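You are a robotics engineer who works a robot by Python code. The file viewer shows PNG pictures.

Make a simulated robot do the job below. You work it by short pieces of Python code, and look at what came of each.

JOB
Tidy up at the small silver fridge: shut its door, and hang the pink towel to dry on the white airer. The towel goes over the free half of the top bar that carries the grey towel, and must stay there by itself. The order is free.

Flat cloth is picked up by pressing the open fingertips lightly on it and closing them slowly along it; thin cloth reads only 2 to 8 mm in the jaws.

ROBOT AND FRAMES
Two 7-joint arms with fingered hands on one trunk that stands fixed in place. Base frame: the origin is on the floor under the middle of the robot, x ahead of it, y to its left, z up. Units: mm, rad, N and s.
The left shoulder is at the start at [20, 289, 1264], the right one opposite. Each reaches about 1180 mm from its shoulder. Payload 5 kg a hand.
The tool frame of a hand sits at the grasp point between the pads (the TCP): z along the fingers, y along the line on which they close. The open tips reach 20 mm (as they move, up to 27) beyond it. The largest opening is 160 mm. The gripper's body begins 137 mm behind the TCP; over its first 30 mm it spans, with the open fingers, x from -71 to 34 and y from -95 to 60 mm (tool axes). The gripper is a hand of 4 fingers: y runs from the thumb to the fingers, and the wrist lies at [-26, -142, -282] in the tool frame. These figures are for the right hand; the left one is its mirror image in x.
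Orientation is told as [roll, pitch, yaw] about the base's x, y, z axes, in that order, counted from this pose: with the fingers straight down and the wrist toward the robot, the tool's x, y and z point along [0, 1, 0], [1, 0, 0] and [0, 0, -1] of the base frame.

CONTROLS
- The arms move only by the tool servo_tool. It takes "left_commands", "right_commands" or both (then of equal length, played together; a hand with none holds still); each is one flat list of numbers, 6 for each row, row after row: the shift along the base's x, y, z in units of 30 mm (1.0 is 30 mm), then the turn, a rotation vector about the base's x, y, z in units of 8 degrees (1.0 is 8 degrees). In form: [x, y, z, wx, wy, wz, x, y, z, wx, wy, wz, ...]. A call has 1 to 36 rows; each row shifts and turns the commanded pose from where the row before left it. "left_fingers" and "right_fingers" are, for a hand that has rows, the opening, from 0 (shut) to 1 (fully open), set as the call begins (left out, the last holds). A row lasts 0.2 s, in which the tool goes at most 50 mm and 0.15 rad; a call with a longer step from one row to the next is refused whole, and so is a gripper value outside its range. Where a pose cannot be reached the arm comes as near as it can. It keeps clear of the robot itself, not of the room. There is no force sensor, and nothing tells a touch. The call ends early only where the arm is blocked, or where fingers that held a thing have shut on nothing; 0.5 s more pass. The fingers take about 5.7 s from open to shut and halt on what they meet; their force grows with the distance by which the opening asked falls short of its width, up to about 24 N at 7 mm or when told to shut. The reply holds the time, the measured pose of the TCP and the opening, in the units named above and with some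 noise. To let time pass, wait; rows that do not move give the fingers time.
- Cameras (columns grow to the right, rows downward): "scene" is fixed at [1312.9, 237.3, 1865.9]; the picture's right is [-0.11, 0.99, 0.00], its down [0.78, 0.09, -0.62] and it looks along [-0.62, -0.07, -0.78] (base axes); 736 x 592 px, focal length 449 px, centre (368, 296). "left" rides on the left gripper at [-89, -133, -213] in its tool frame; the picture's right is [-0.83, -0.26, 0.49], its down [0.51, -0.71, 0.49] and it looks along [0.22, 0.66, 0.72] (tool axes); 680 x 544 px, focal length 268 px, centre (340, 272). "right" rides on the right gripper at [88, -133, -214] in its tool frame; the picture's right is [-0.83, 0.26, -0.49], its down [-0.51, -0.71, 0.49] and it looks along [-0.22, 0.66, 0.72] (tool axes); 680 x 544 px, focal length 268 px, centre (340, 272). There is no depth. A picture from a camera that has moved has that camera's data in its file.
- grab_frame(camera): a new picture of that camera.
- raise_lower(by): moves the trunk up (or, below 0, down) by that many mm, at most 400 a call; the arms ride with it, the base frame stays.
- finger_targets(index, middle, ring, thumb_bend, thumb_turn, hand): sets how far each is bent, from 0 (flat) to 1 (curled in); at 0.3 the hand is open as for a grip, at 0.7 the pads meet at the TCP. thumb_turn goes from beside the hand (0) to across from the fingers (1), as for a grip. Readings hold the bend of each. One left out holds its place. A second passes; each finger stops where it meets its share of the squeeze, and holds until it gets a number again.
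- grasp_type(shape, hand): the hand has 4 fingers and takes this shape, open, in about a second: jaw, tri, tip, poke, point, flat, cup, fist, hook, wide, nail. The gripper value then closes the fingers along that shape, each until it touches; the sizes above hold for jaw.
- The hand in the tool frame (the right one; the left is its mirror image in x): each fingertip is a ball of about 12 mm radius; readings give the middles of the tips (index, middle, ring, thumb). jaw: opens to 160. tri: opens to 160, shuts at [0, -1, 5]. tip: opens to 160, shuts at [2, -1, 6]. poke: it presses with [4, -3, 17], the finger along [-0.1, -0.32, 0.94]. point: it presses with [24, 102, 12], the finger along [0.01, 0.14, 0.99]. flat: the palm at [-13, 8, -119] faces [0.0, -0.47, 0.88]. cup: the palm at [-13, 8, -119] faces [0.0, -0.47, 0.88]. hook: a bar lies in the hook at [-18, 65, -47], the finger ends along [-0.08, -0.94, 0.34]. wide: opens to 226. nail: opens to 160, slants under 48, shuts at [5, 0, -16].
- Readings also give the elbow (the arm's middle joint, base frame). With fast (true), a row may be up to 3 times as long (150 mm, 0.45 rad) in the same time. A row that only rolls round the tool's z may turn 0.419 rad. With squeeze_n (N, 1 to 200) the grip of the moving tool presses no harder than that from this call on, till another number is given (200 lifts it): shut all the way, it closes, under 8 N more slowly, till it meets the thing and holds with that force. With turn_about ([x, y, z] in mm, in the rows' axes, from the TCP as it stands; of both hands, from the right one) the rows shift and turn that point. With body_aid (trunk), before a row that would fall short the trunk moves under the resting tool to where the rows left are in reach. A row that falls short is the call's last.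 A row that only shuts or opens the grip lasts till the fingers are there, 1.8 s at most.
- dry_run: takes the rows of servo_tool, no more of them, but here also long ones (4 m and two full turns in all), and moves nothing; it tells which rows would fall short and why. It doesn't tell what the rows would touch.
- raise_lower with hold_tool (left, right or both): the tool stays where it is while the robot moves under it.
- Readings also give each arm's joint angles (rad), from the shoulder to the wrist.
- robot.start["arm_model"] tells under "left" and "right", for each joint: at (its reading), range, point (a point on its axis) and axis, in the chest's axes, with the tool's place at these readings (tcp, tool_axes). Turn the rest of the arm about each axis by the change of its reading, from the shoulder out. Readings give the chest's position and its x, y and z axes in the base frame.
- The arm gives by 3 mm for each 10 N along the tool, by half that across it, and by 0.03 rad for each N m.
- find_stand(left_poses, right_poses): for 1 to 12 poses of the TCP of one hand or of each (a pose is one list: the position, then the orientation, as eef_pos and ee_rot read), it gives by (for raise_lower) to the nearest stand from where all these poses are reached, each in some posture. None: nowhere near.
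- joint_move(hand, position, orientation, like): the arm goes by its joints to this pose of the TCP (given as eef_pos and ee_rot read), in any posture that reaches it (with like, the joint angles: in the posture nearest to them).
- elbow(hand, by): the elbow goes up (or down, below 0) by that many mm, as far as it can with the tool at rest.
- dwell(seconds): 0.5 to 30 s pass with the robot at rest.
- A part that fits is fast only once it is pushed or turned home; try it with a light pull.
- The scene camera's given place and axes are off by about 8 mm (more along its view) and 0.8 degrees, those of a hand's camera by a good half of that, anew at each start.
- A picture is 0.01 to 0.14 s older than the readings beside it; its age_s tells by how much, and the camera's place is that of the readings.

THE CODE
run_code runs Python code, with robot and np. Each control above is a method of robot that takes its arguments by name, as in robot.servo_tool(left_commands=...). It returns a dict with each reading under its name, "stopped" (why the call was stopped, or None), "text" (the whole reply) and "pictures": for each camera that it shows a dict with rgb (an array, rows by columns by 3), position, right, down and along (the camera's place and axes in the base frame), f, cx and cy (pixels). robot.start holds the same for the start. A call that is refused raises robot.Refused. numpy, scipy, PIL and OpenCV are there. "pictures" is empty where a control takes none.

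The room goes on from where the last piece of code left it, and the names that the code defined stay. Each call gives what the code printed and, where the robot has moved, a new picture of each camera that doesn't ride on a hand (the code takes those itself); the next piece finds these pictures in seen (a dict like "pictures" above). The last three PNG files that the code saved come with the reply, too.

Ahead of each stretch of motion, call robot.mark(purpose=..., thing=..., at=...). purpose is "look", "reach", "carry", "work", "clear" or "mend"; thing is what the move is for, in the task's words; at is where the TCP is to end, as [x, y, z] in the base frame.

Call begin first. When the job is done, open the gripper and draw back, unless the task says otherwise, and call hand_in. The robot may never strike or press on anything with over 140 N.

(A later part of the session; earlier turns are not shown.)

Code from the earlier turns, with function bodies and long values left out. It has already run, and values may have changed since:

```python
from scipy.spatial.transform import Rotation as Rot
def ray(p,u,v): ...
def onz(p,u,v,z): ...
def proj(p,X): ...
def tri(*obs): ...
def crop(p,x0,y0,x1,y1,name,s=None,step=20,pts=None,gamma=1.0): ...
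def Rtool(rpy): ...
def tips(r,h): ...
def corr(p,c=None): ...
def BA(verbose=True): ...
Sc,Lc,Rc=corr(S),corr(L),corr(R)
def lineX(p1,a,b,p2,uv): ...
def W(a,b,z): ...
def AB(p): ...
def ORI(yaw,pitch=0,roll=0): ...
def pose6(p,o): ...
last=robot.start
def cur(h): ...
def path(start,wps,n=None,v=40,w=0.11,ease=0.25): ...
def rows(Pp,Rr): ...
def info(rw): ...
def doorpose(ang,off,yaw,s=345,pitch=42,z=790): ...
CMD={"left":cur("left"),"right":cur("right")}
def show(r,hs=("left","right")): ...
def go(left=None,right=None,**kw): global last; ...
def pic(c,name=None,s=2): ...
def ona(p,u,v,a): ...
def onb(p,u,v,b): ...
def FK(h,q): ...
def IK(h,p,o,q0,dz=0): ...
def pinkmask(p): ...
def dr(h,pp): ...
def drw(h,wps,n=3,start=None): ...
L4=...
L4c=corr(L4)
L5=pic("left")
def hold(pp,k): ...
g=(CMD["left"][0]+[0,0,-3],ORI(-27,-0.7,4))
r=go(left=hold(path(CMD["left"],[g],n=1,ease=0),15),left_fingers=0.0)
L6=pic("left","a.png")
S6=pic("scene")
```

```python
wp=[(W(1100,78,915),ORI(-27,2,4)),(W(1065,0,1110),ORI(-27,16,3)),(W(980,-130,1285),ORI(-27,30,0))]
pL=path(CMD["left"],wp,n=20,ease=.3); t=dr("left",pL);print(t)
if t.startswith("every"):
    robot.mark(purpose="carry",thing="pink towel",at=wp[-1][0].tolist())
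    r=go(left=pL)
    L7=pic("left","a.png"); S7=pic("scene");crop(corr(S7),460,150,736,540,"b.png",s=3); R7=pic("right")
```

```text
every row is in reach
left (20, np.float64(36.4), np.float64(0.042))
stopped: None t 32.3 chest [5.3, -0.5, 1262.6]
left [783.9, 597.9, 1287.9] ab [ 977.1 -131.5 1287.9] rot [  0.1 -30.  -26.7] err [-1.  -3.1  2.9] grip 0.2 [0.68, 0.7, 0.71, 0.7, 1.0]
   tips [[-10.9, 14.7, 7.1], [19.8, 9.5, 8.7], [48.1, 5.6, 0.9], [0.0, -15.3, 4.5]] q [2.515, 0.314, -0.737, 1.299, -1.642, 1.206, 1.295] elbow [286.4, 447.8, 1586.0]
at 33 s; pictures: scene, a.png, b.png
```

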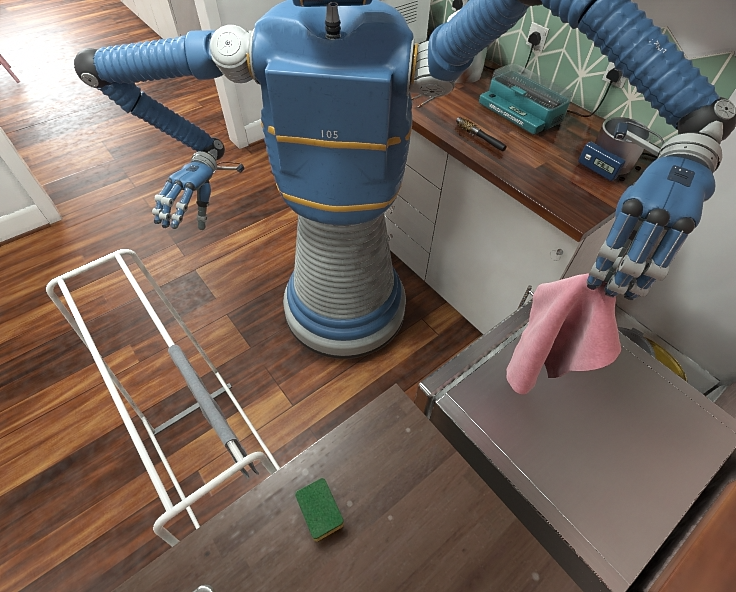

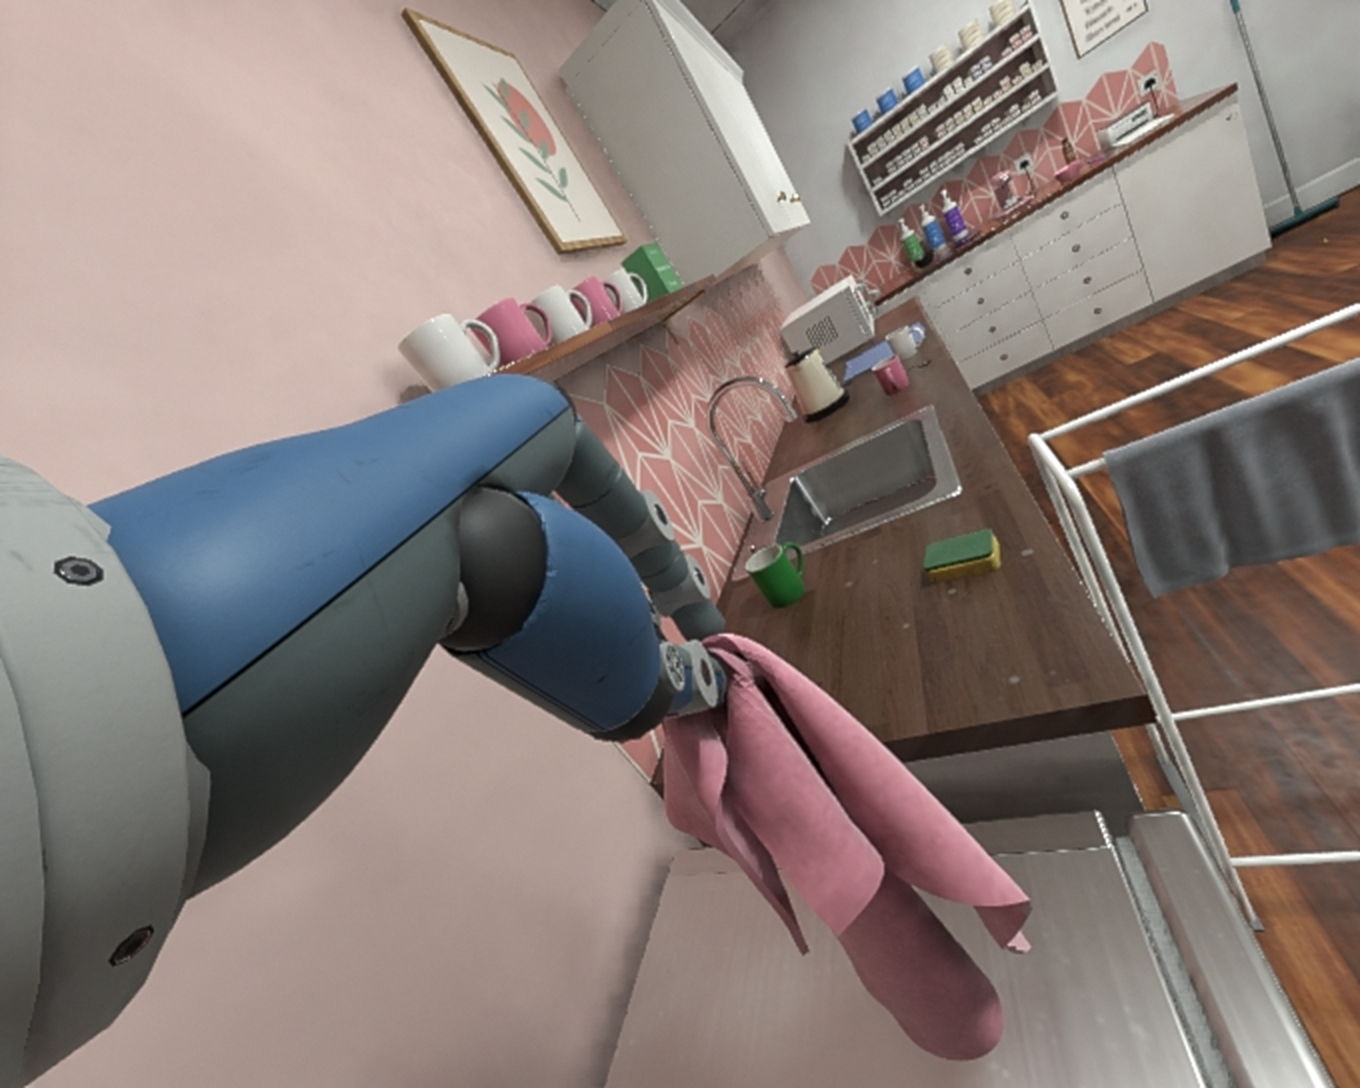

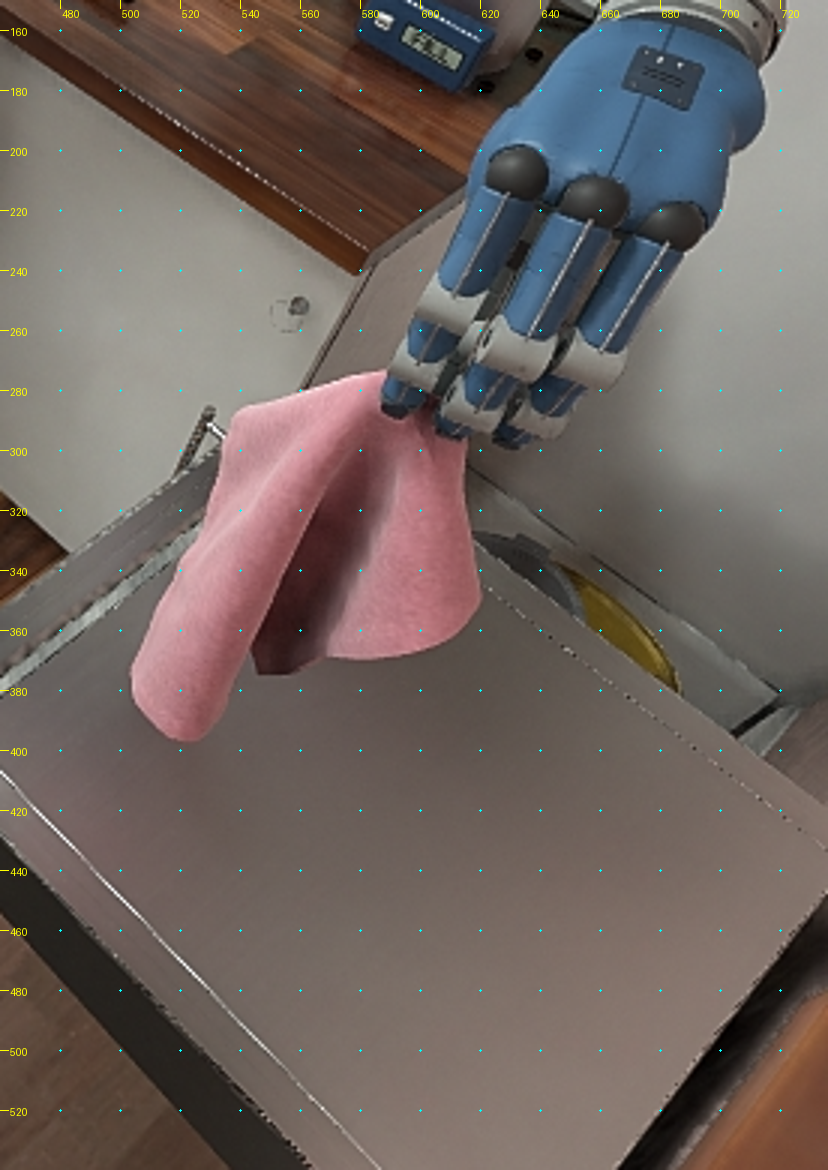

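```python
L7c,S7c=corr(L7),corr(S7)
T=AB(last["left_eef_pos"])
for n,s_,l_ in [("lobe-a",(538,286),(514.5,452)),("tube",(512,392),(497,515)),("tube2",(504,376),(500,510)),("c",(546,374),(421,472))]:
    x,e=tri((S7c,*s_),(L7c,*l_)); print(n,(AB(x)-T).round(),e)
wp=[(W(640,-520,1372),ORI(-27,42,0)),(W(215,-800,1375),ORI(-30,48,0))]
pL=path(CMD["left"],wp,n=34,ease=.3); print(info(rows(*pL)),dr("left",pL))
crop(L7c,310,290,560,544,"a.png",s=5)
```

```text
lobe-a [-103.   35. -151.] [5.2, 5.2]
tube [ -10.  -31. -432.] [12.7, 12.7]
tube2 [ -36.  -29. -397.] [24.0, 24.0]
c [  35.  -20. -283.] [20.6, 20.6]
(34, np.float64(43.7), np.float64(0.018)) every row is in reach
at 36 s; pictures: scene, a.png
```

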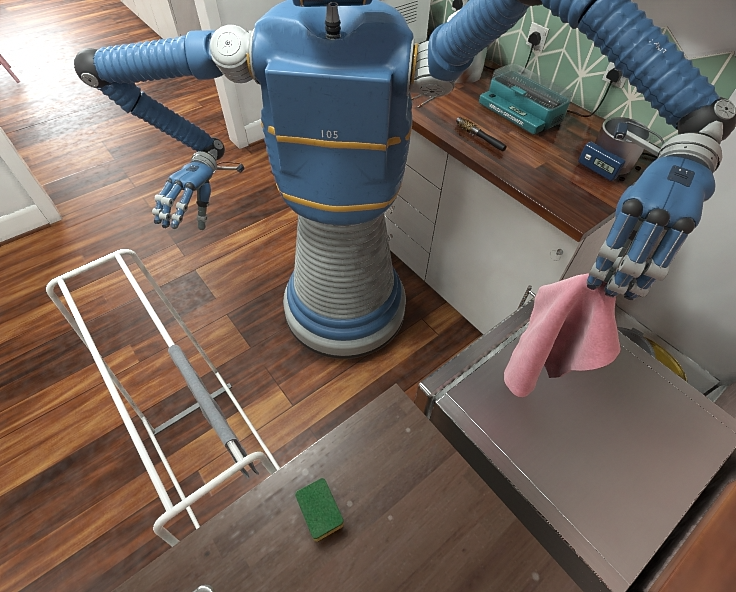

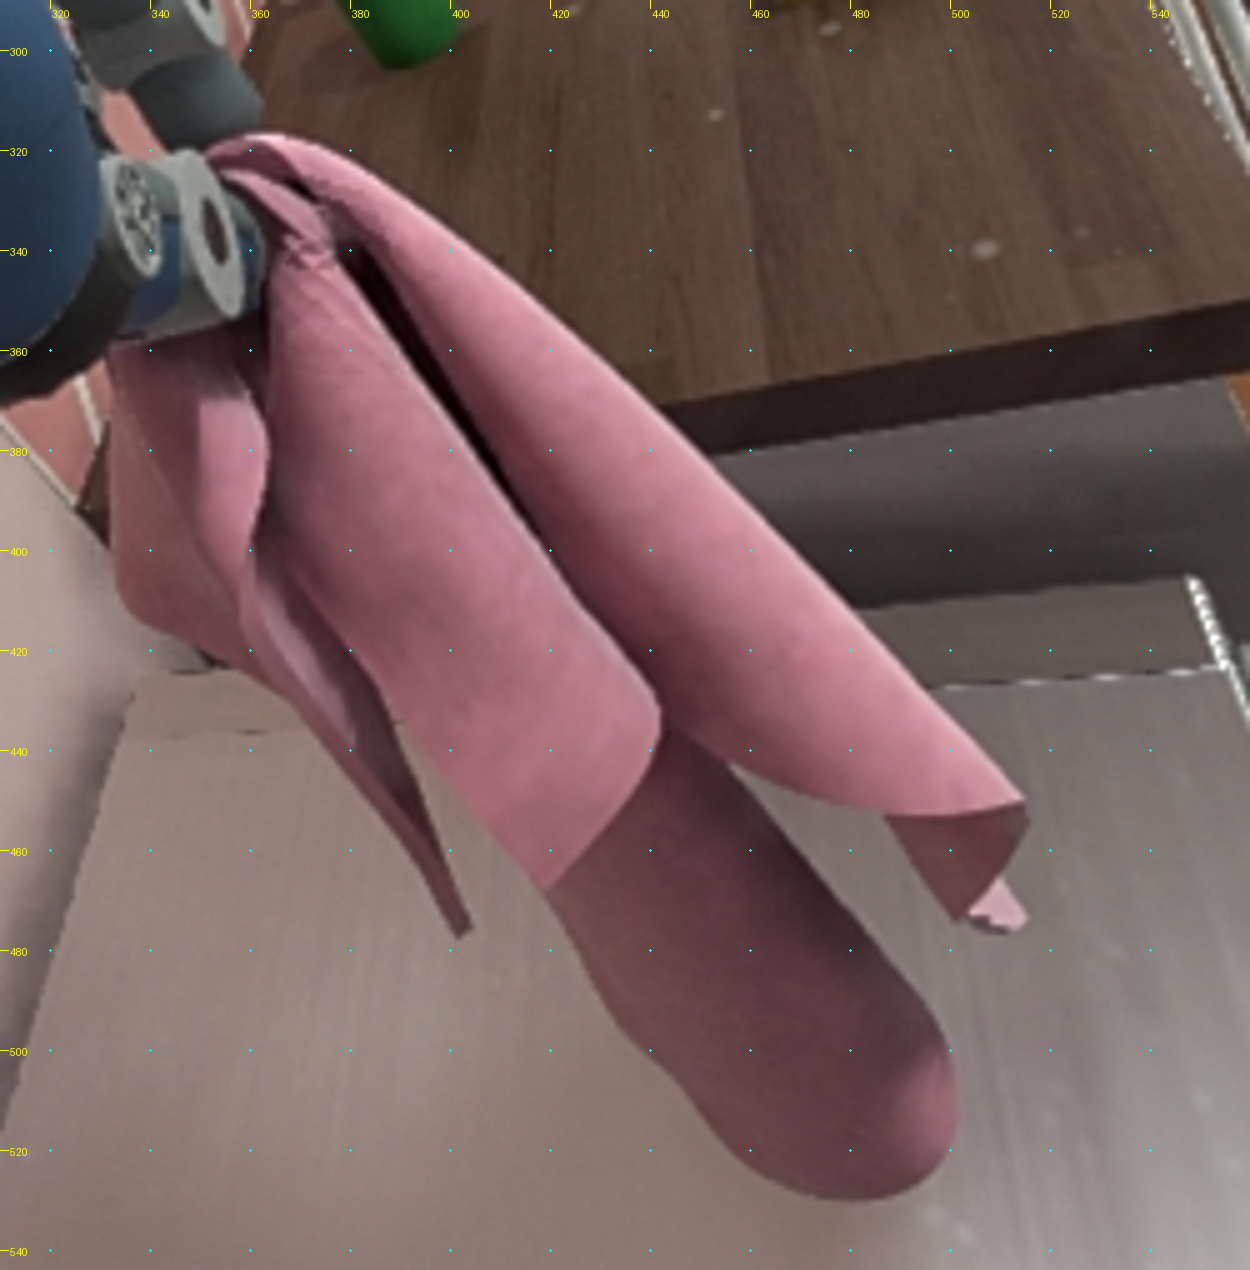

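```python
wp=[(W(640,-520,1370),ORI(-27,42,0)),(W(215,-820,1365),ORI(-30,48,0))]
pL=path(CMD["left"],wp,n=34,ease=.3); t=dr("left",pL);print(t)
if t.startswith("every"):
    robot.mark(purpose="carry",thing="pink towel",at=wp[-1][0].tolist())
    r=go(left=pL)
    L8=pic("left","a.png"); S8=pic("scene"); R8=pic("right","c.png");crop(corr(S8),0,60,320,400,"b.png",s=4)
```

```text
every row is in reach
left (34, np.float64(44.1), np.float64(0.018))
stopped: None t 45.7 chest [5.5, -6.4, 1262.0]
left [729.5, -433.1, 1368.0] ab [ 209.6 -822.1 1368. ] rot [  0.2 -48.1 -30.4] err [-2.4 -5.3  3. ] grip 0.2 [0.68, 0.7, 0.71, 0.7, 1.0]
   tips [[-10.9, 14.7, 7.1], [19.5, 8.7, 9.5], [48.1, 5.6, 0.9], [0.6, -14.6, 4.4]] q [2.499, -0.382, 0.939, 1.292, 0.813, 0.616, -1.018] elbow [279.4, 95.3, 1576.6]
at 46 s; pictures: scene, a.png, c.png, b.png
```

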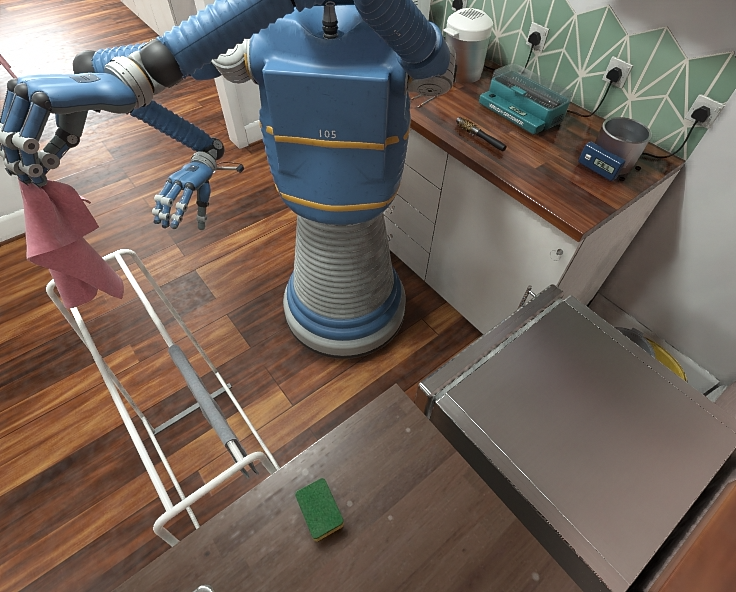

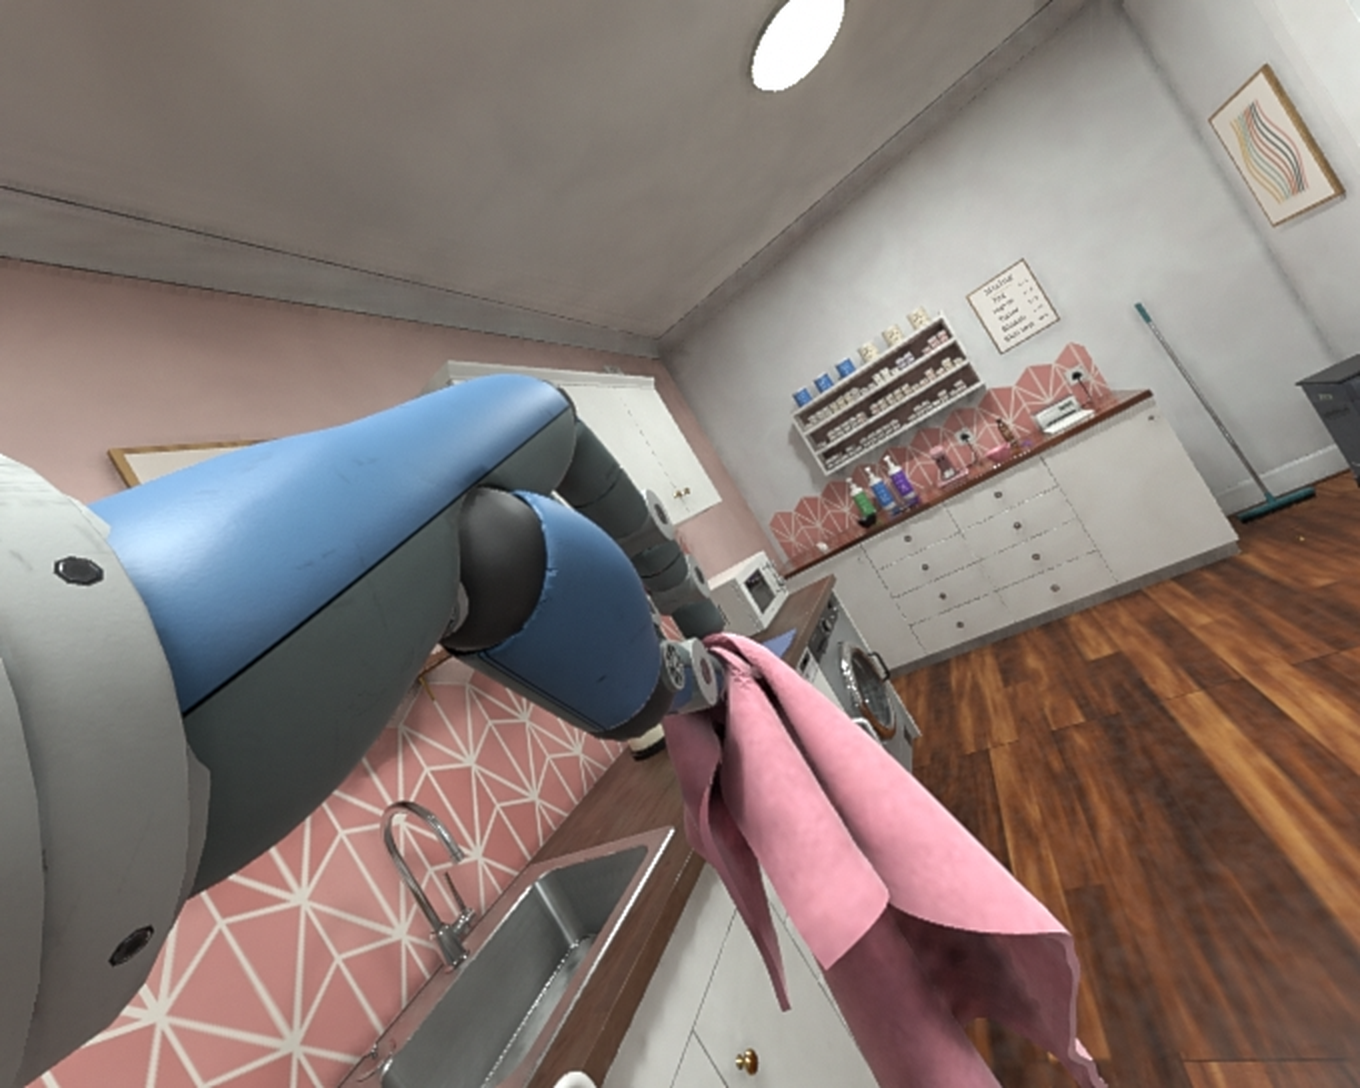

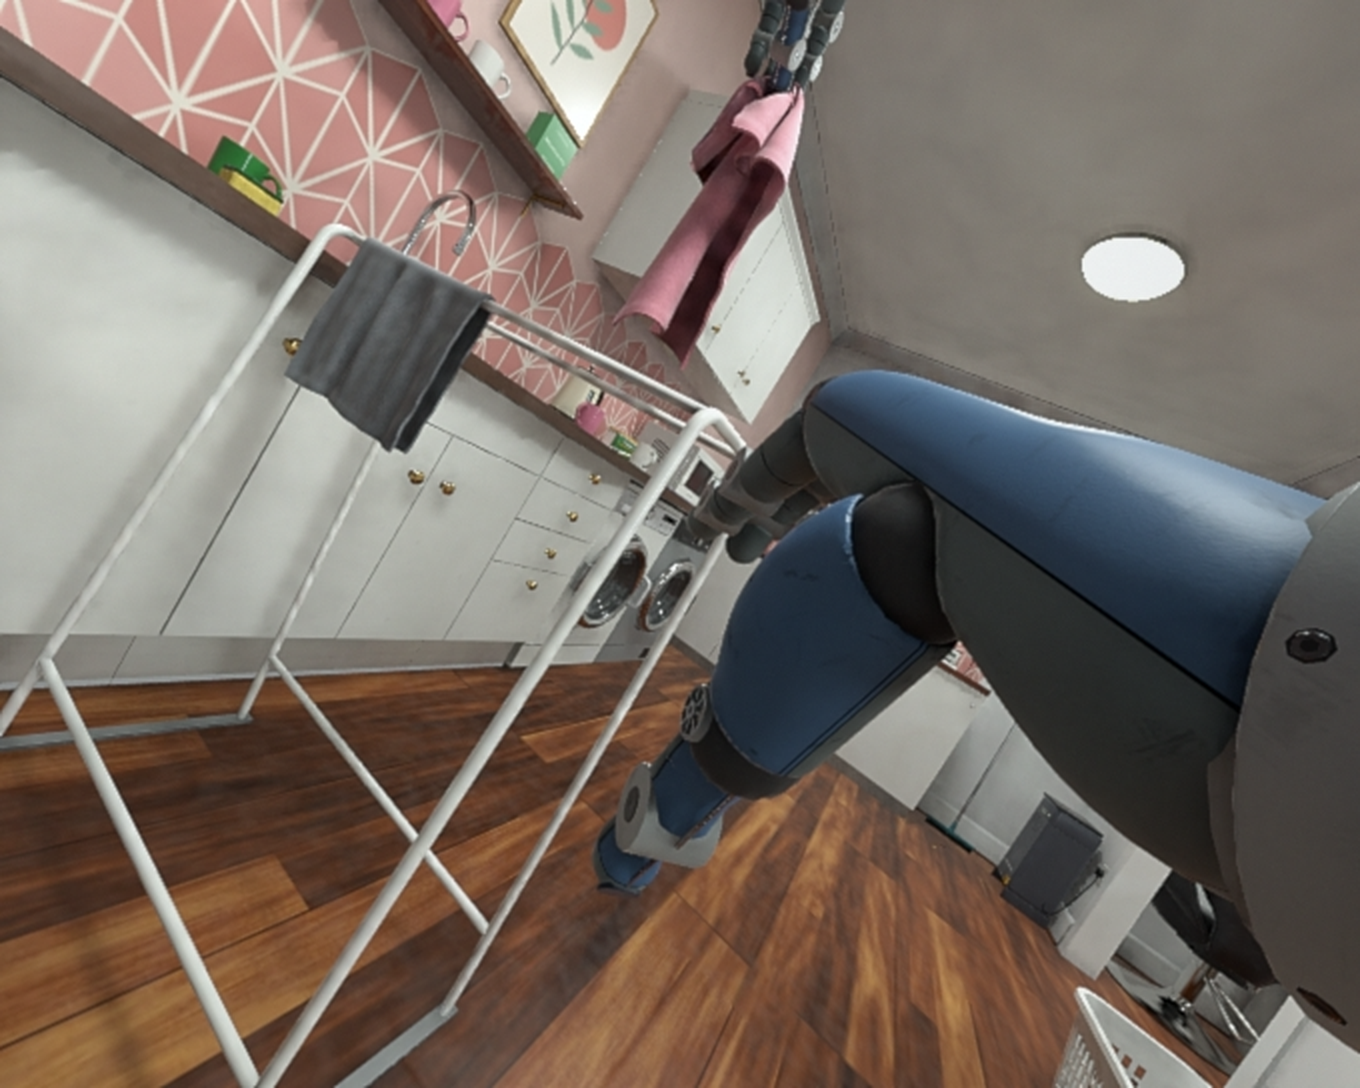

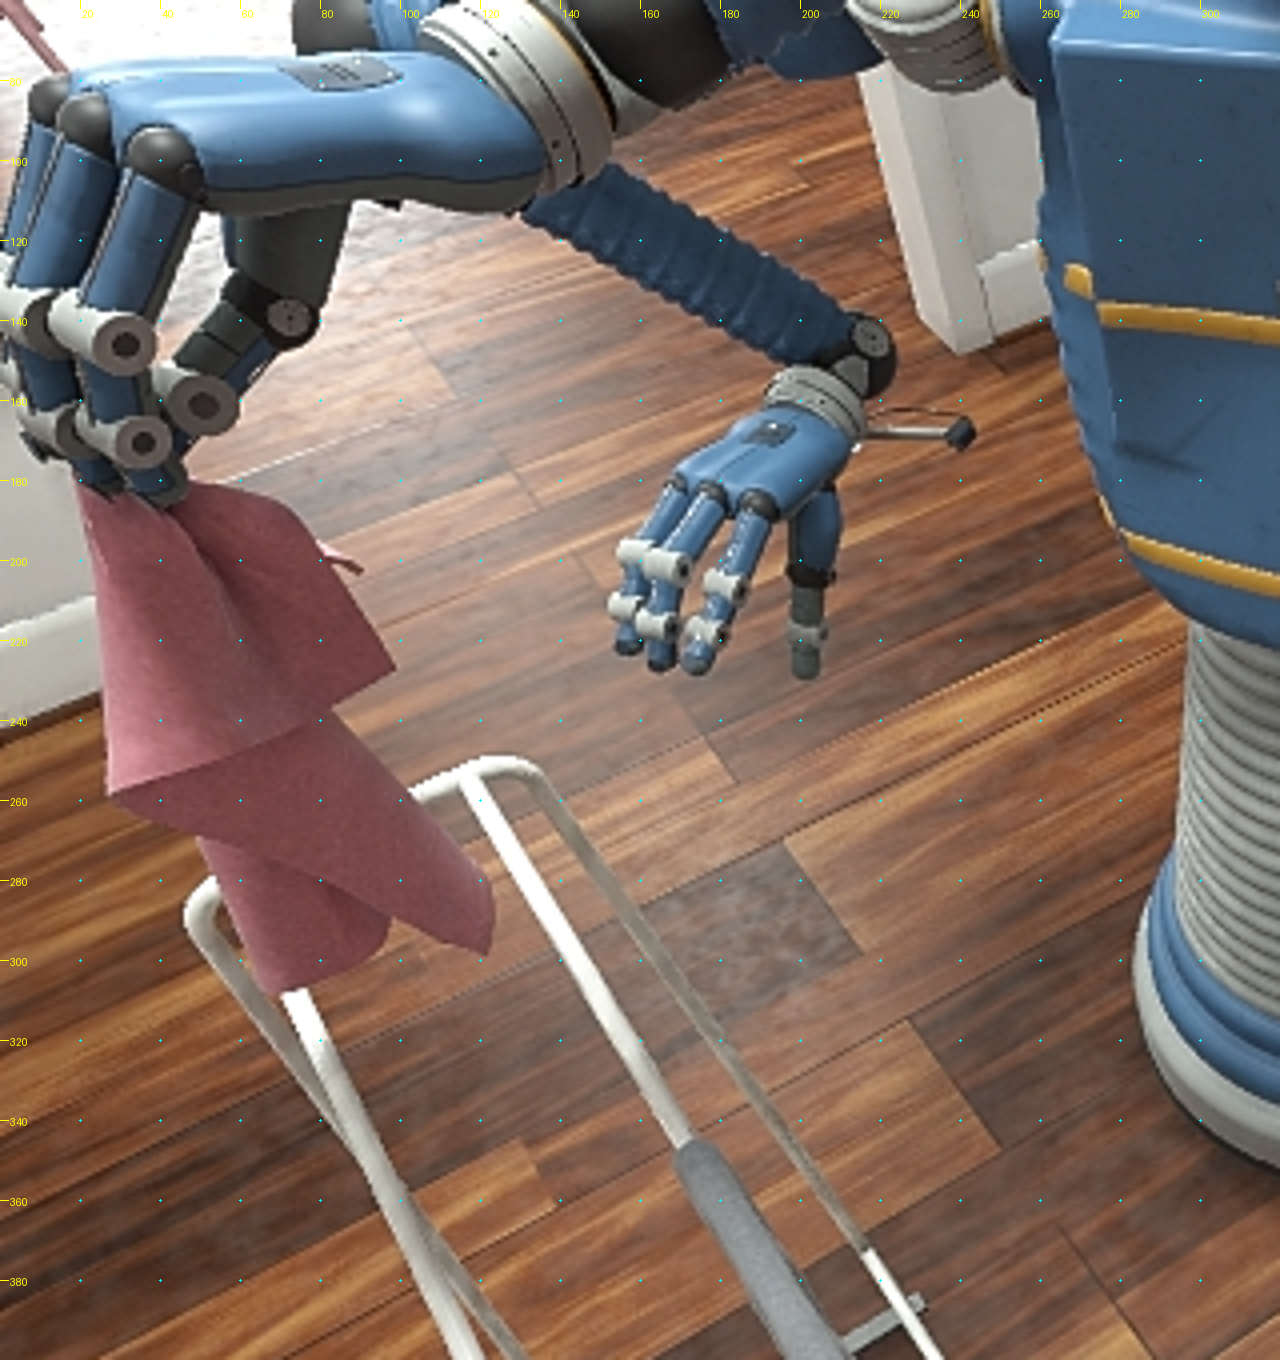

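```python
L8=pic("left"); S8=pic("scene"); R8=pic("right")
L8c,S8c,R8c=corr(L8),corr(S8),corr(R8)
crop(S8c,0,160,180,340,"a.png",s=7,step=10,gamma=.8)
crop(R8c,270,10,450,230,"b.png",s=6,step=10,gamma=.7)
crop(L8c,310,290,600,544,"c.png",s=4)
```

```text
at 48 s; pictures: a.png, b.png, c.png
```

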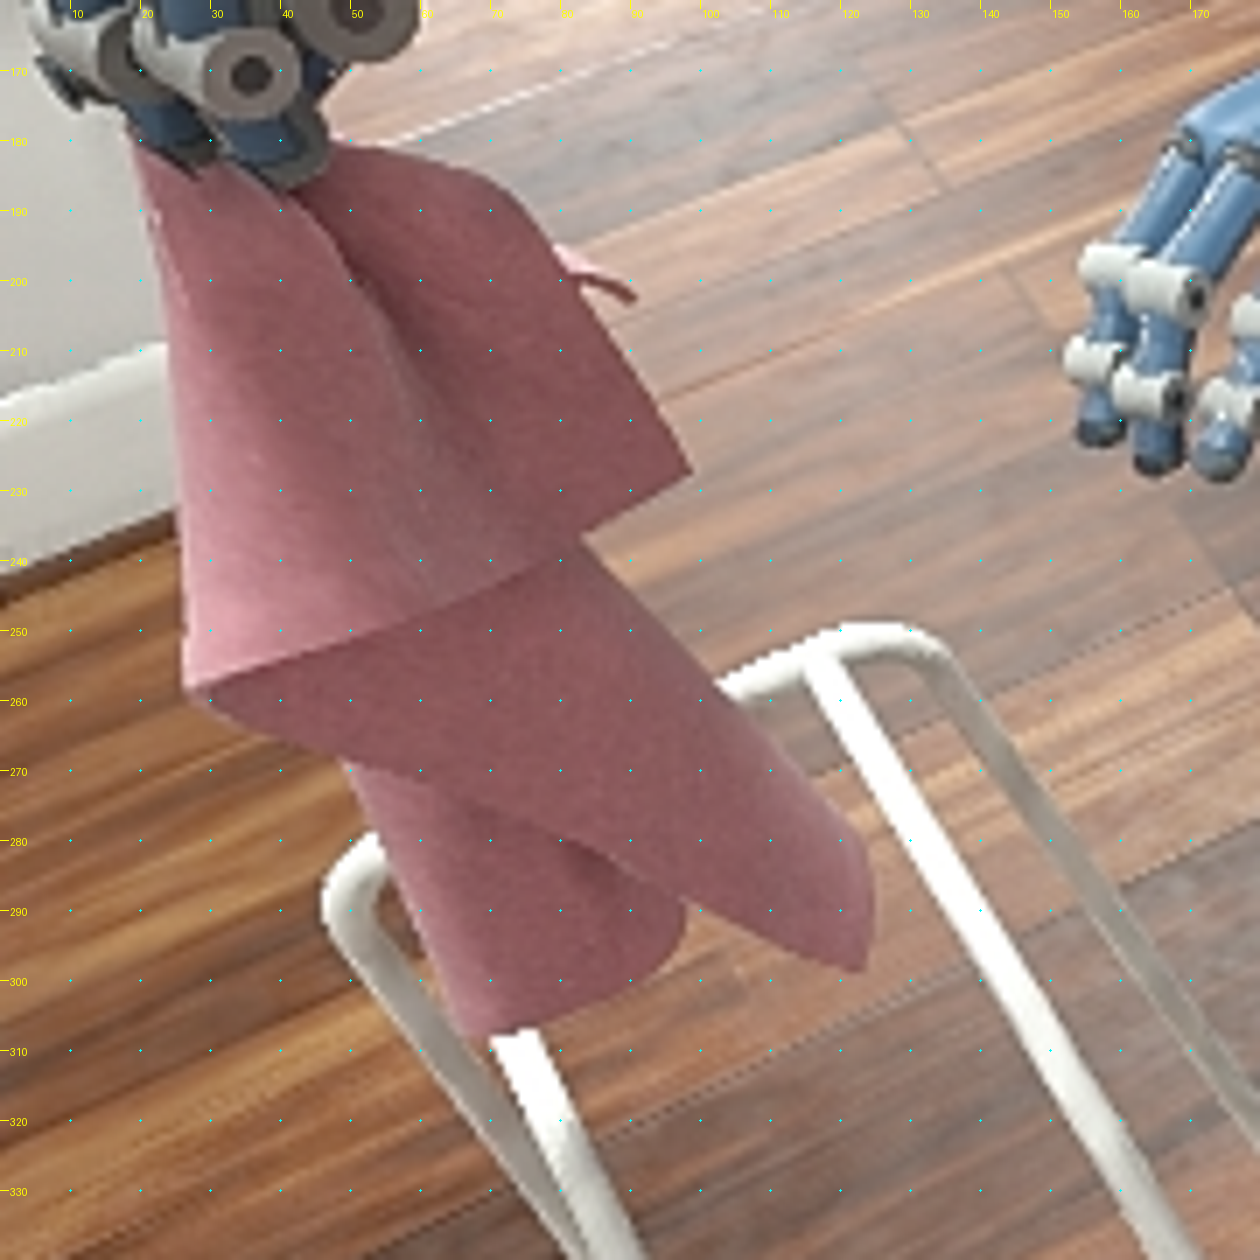

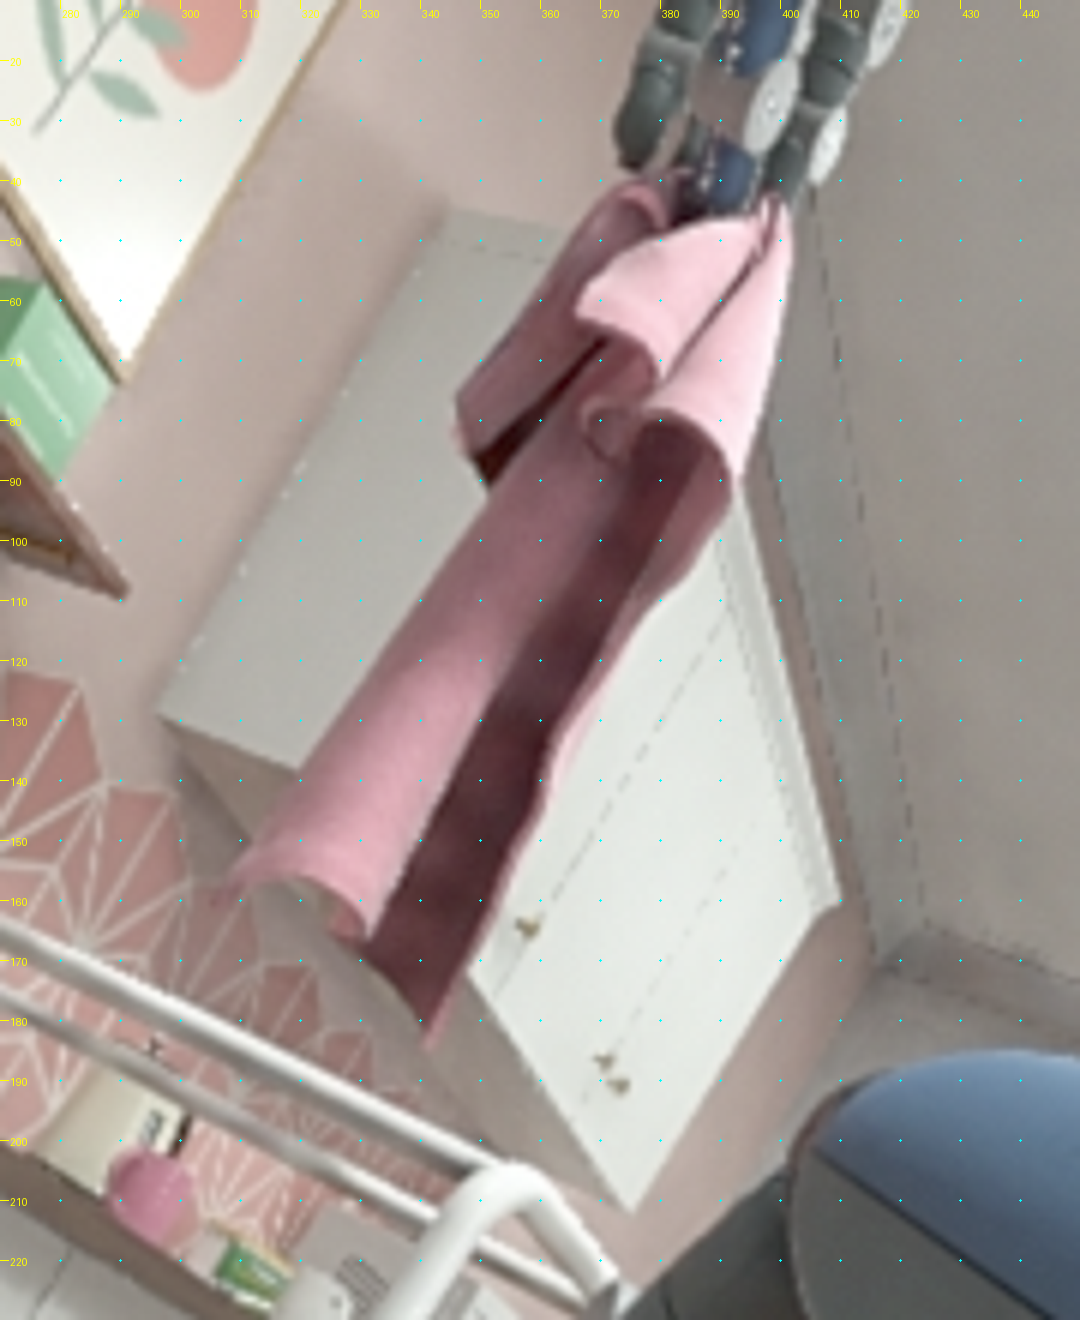

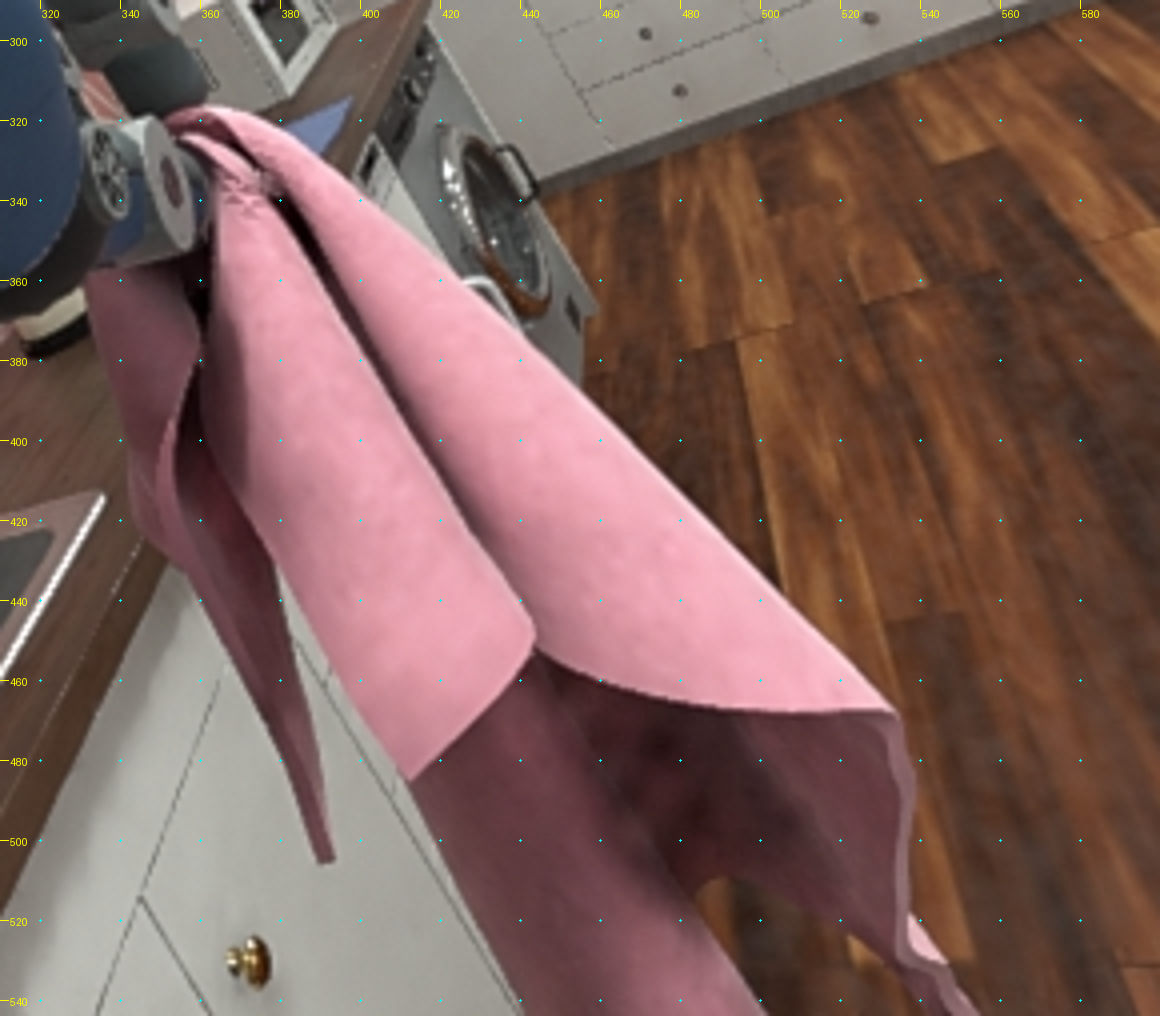

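```python
T=AB(last["left_eef_pos"]);print(T)
for n,o in dict(B=[(S8c,123,299),(R8c,307,159)],C=[(S8c,99,227),(L8c,392,505.5),(R8c,346,77)],D=[(S8c,91,203),(L8c,412.5,485),(R8c,366,62)],
 lobeP=[(S8c,27,258),(L8c,345,422)],tube=[(S8c,68,308),(R8c,326,165)],tube2=[(S8c,68,308),(L8c,490,510)],lobeM=[(L8c,533,467.5),(R8c,389,84)],nearfold=[(S8c,122,280),(R8c,320,156)],
 ).items():
    x,e=tri(*o); print(n,AB(x).round(),(AB(x)-T).round(),round(np.linalg.norm(AB(x)-T)),e)
for b in (-800,-820,-840,-860,-880,-900): 
    x=onb(R8c,341.5,185,b); print("A?",x.round(),round(np.linalg.norm(x-T)),proj(S8c,W(*x)).round(),proj(L8c,W(*x)).round())
```

```text
[ 209.586 -822.082 1368.   ]
B [ 240. -812. 1009.] [  30.   10. -359.] 360 [1.5, 1.5]
C [ 233. -776. 1214.] [  24.   46. -154.] 163 [4.7, 3.2, 4.4]
D [ 193. -763. 1246.] [ -17.   59. -122.] 137 [3.0, 2.1, 2.5]
lobeP [ 310. -885. 1254.] [ 101.  -63. -114.] 164 [20.1, 20.1]
tube [ 249. -911. 1053.] [  39.  -89. -315.] 330 [9.1, 9.1]
tube2 [ 223. -918. 1042.] [  13.  -96. -326.] 340 [1.9, 1.9]
lobeM [ 118. -787. 1225.] [ -92.   35. -143.] 174 [6.9, 6.9]
nearfold [ 193. -792. 1022.] [ -16.   30. -346.] 348 [1.8, 1.8]
A? [ 104. -800.  985.] 398 [112. 269.] [709. 736.]
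A? [ 117. -820.  991.] 389 [105. 274.] [664. 682.]
A? [ 130. -840.  996.] 381 [ 98. 280.] [627. 639.]
A? [ 143. -860. 1001.] 375 [ 90. 285.] [597. 603.]
A? [ 157. -880. 1006.] 370 [ 83. 291.] [572. 573.]
A? [ 170. -900. 1012.] 367 [ 75. 297.] [550. 548.]
at 48 s; pictures: none, as the robot has not moved
```

```python
for a0 in (215,235):
  for y2,y3 in ((-22,-15),(-18,-10),(-14,-5),(-10,0)):
    wp=[(W((215+a0)/2,-816,1292),ORI((y2-30)/2,48)),(W(a0,-788,1205),ORI(y2,48)),(W(a0,-755,1135),ORI(y3,48)),(W(a0,-690,1092),ORI(y3,46)),(W(a0,-640,1030),ORI(y3,43)),(W(a0,-624,955),ORI(y3,40)),(W(a0,-650,882),ORI(y3,35))]
    print(a0,y2,y3,dr("left",path(CMD["left"],wp,n=34)))
```

```text
215 -22 -15 every row is in reach
215 -18 -10 every row is in reach
215 -14 -5 every row is in reach
215 -10 0 left hand would fall short: row 13, 14, 15 (row 13: joint 2 at its end (1 is at the shoulder); short by 14.0 mm and 0.035 rad; another posture of the arm reaches the last pose; with body_aid the robot looks for a place from which the rows are in reach)
235 -22 -15 every row is in reach
235 -18 -10 every row is in reach
235 -14 -5 every row is in reach
235 -10 0 left hand would fall short: row 14, 15 (row 14: joint 2 at its end (1 is at the shoulder); short by 8.0 mm and 0.017 rad; another posture of the arm reaches the last pose; with body_aid the robot looks for a place from which the rows are in reach)
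at 48 s; pictures: scene
```

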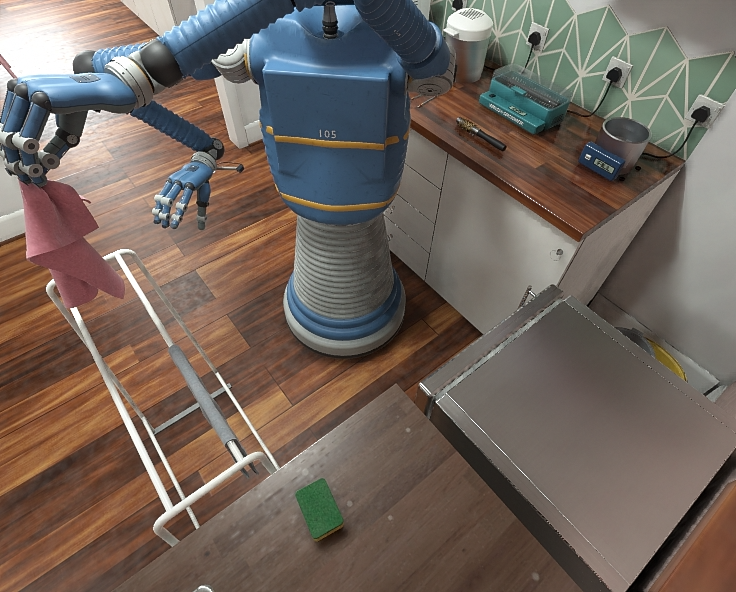

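```python
wp=[(W(217,-819,1290),ORI(-24,48)),(W(219,-786,1200),ORI(-16,48))]
pL=path(CMD["left"],wp,n=14,ease=.3); t=dr("left",pL);print(t)
if t.startswith("every"):
    robot.mark(purpose="carry",thing="pink towel",at=wp[-1][0].tolist())
    r=go(left=pL)
    L9=pic("left","a.png"); S9=pic("scene"); R9=pic("right")
    crop(corr(S9),0,170,240,410,"b.png",s=5,gamma=.8); crop(corr(R9),190,50,430,290,"c.png",s=5,gamma=.7)
```

```text
every row is in reach
left (14, np.float64(17.8), np.float64(0.025))
stopped: None t 51.0 chest [5.8, -6.6, 1261.8]
left [709.4, -404.8, 1202.4] ab [ 215.4 -787.9 1202.4] rot [  0.3 -48.2 -16. ] err [-1.2 -3.9  2.4] grip 0.2 [0.68, 0.7, 0.71, 0.7, 1.0]
   tips [[-10.9, 14.7, 7.1], [20.2, 10.1, 8.8], [48.1, 5.6, 0.9], [0.6, -14.6, 4.4]] q [2.009, -0.358, 1.23, 1.403, 0.503, 1.3, -1.196] elbow [393.4, 101.0, 1426.1]
at 52 s; pictures: scene, a.png, b.png, c.png
```

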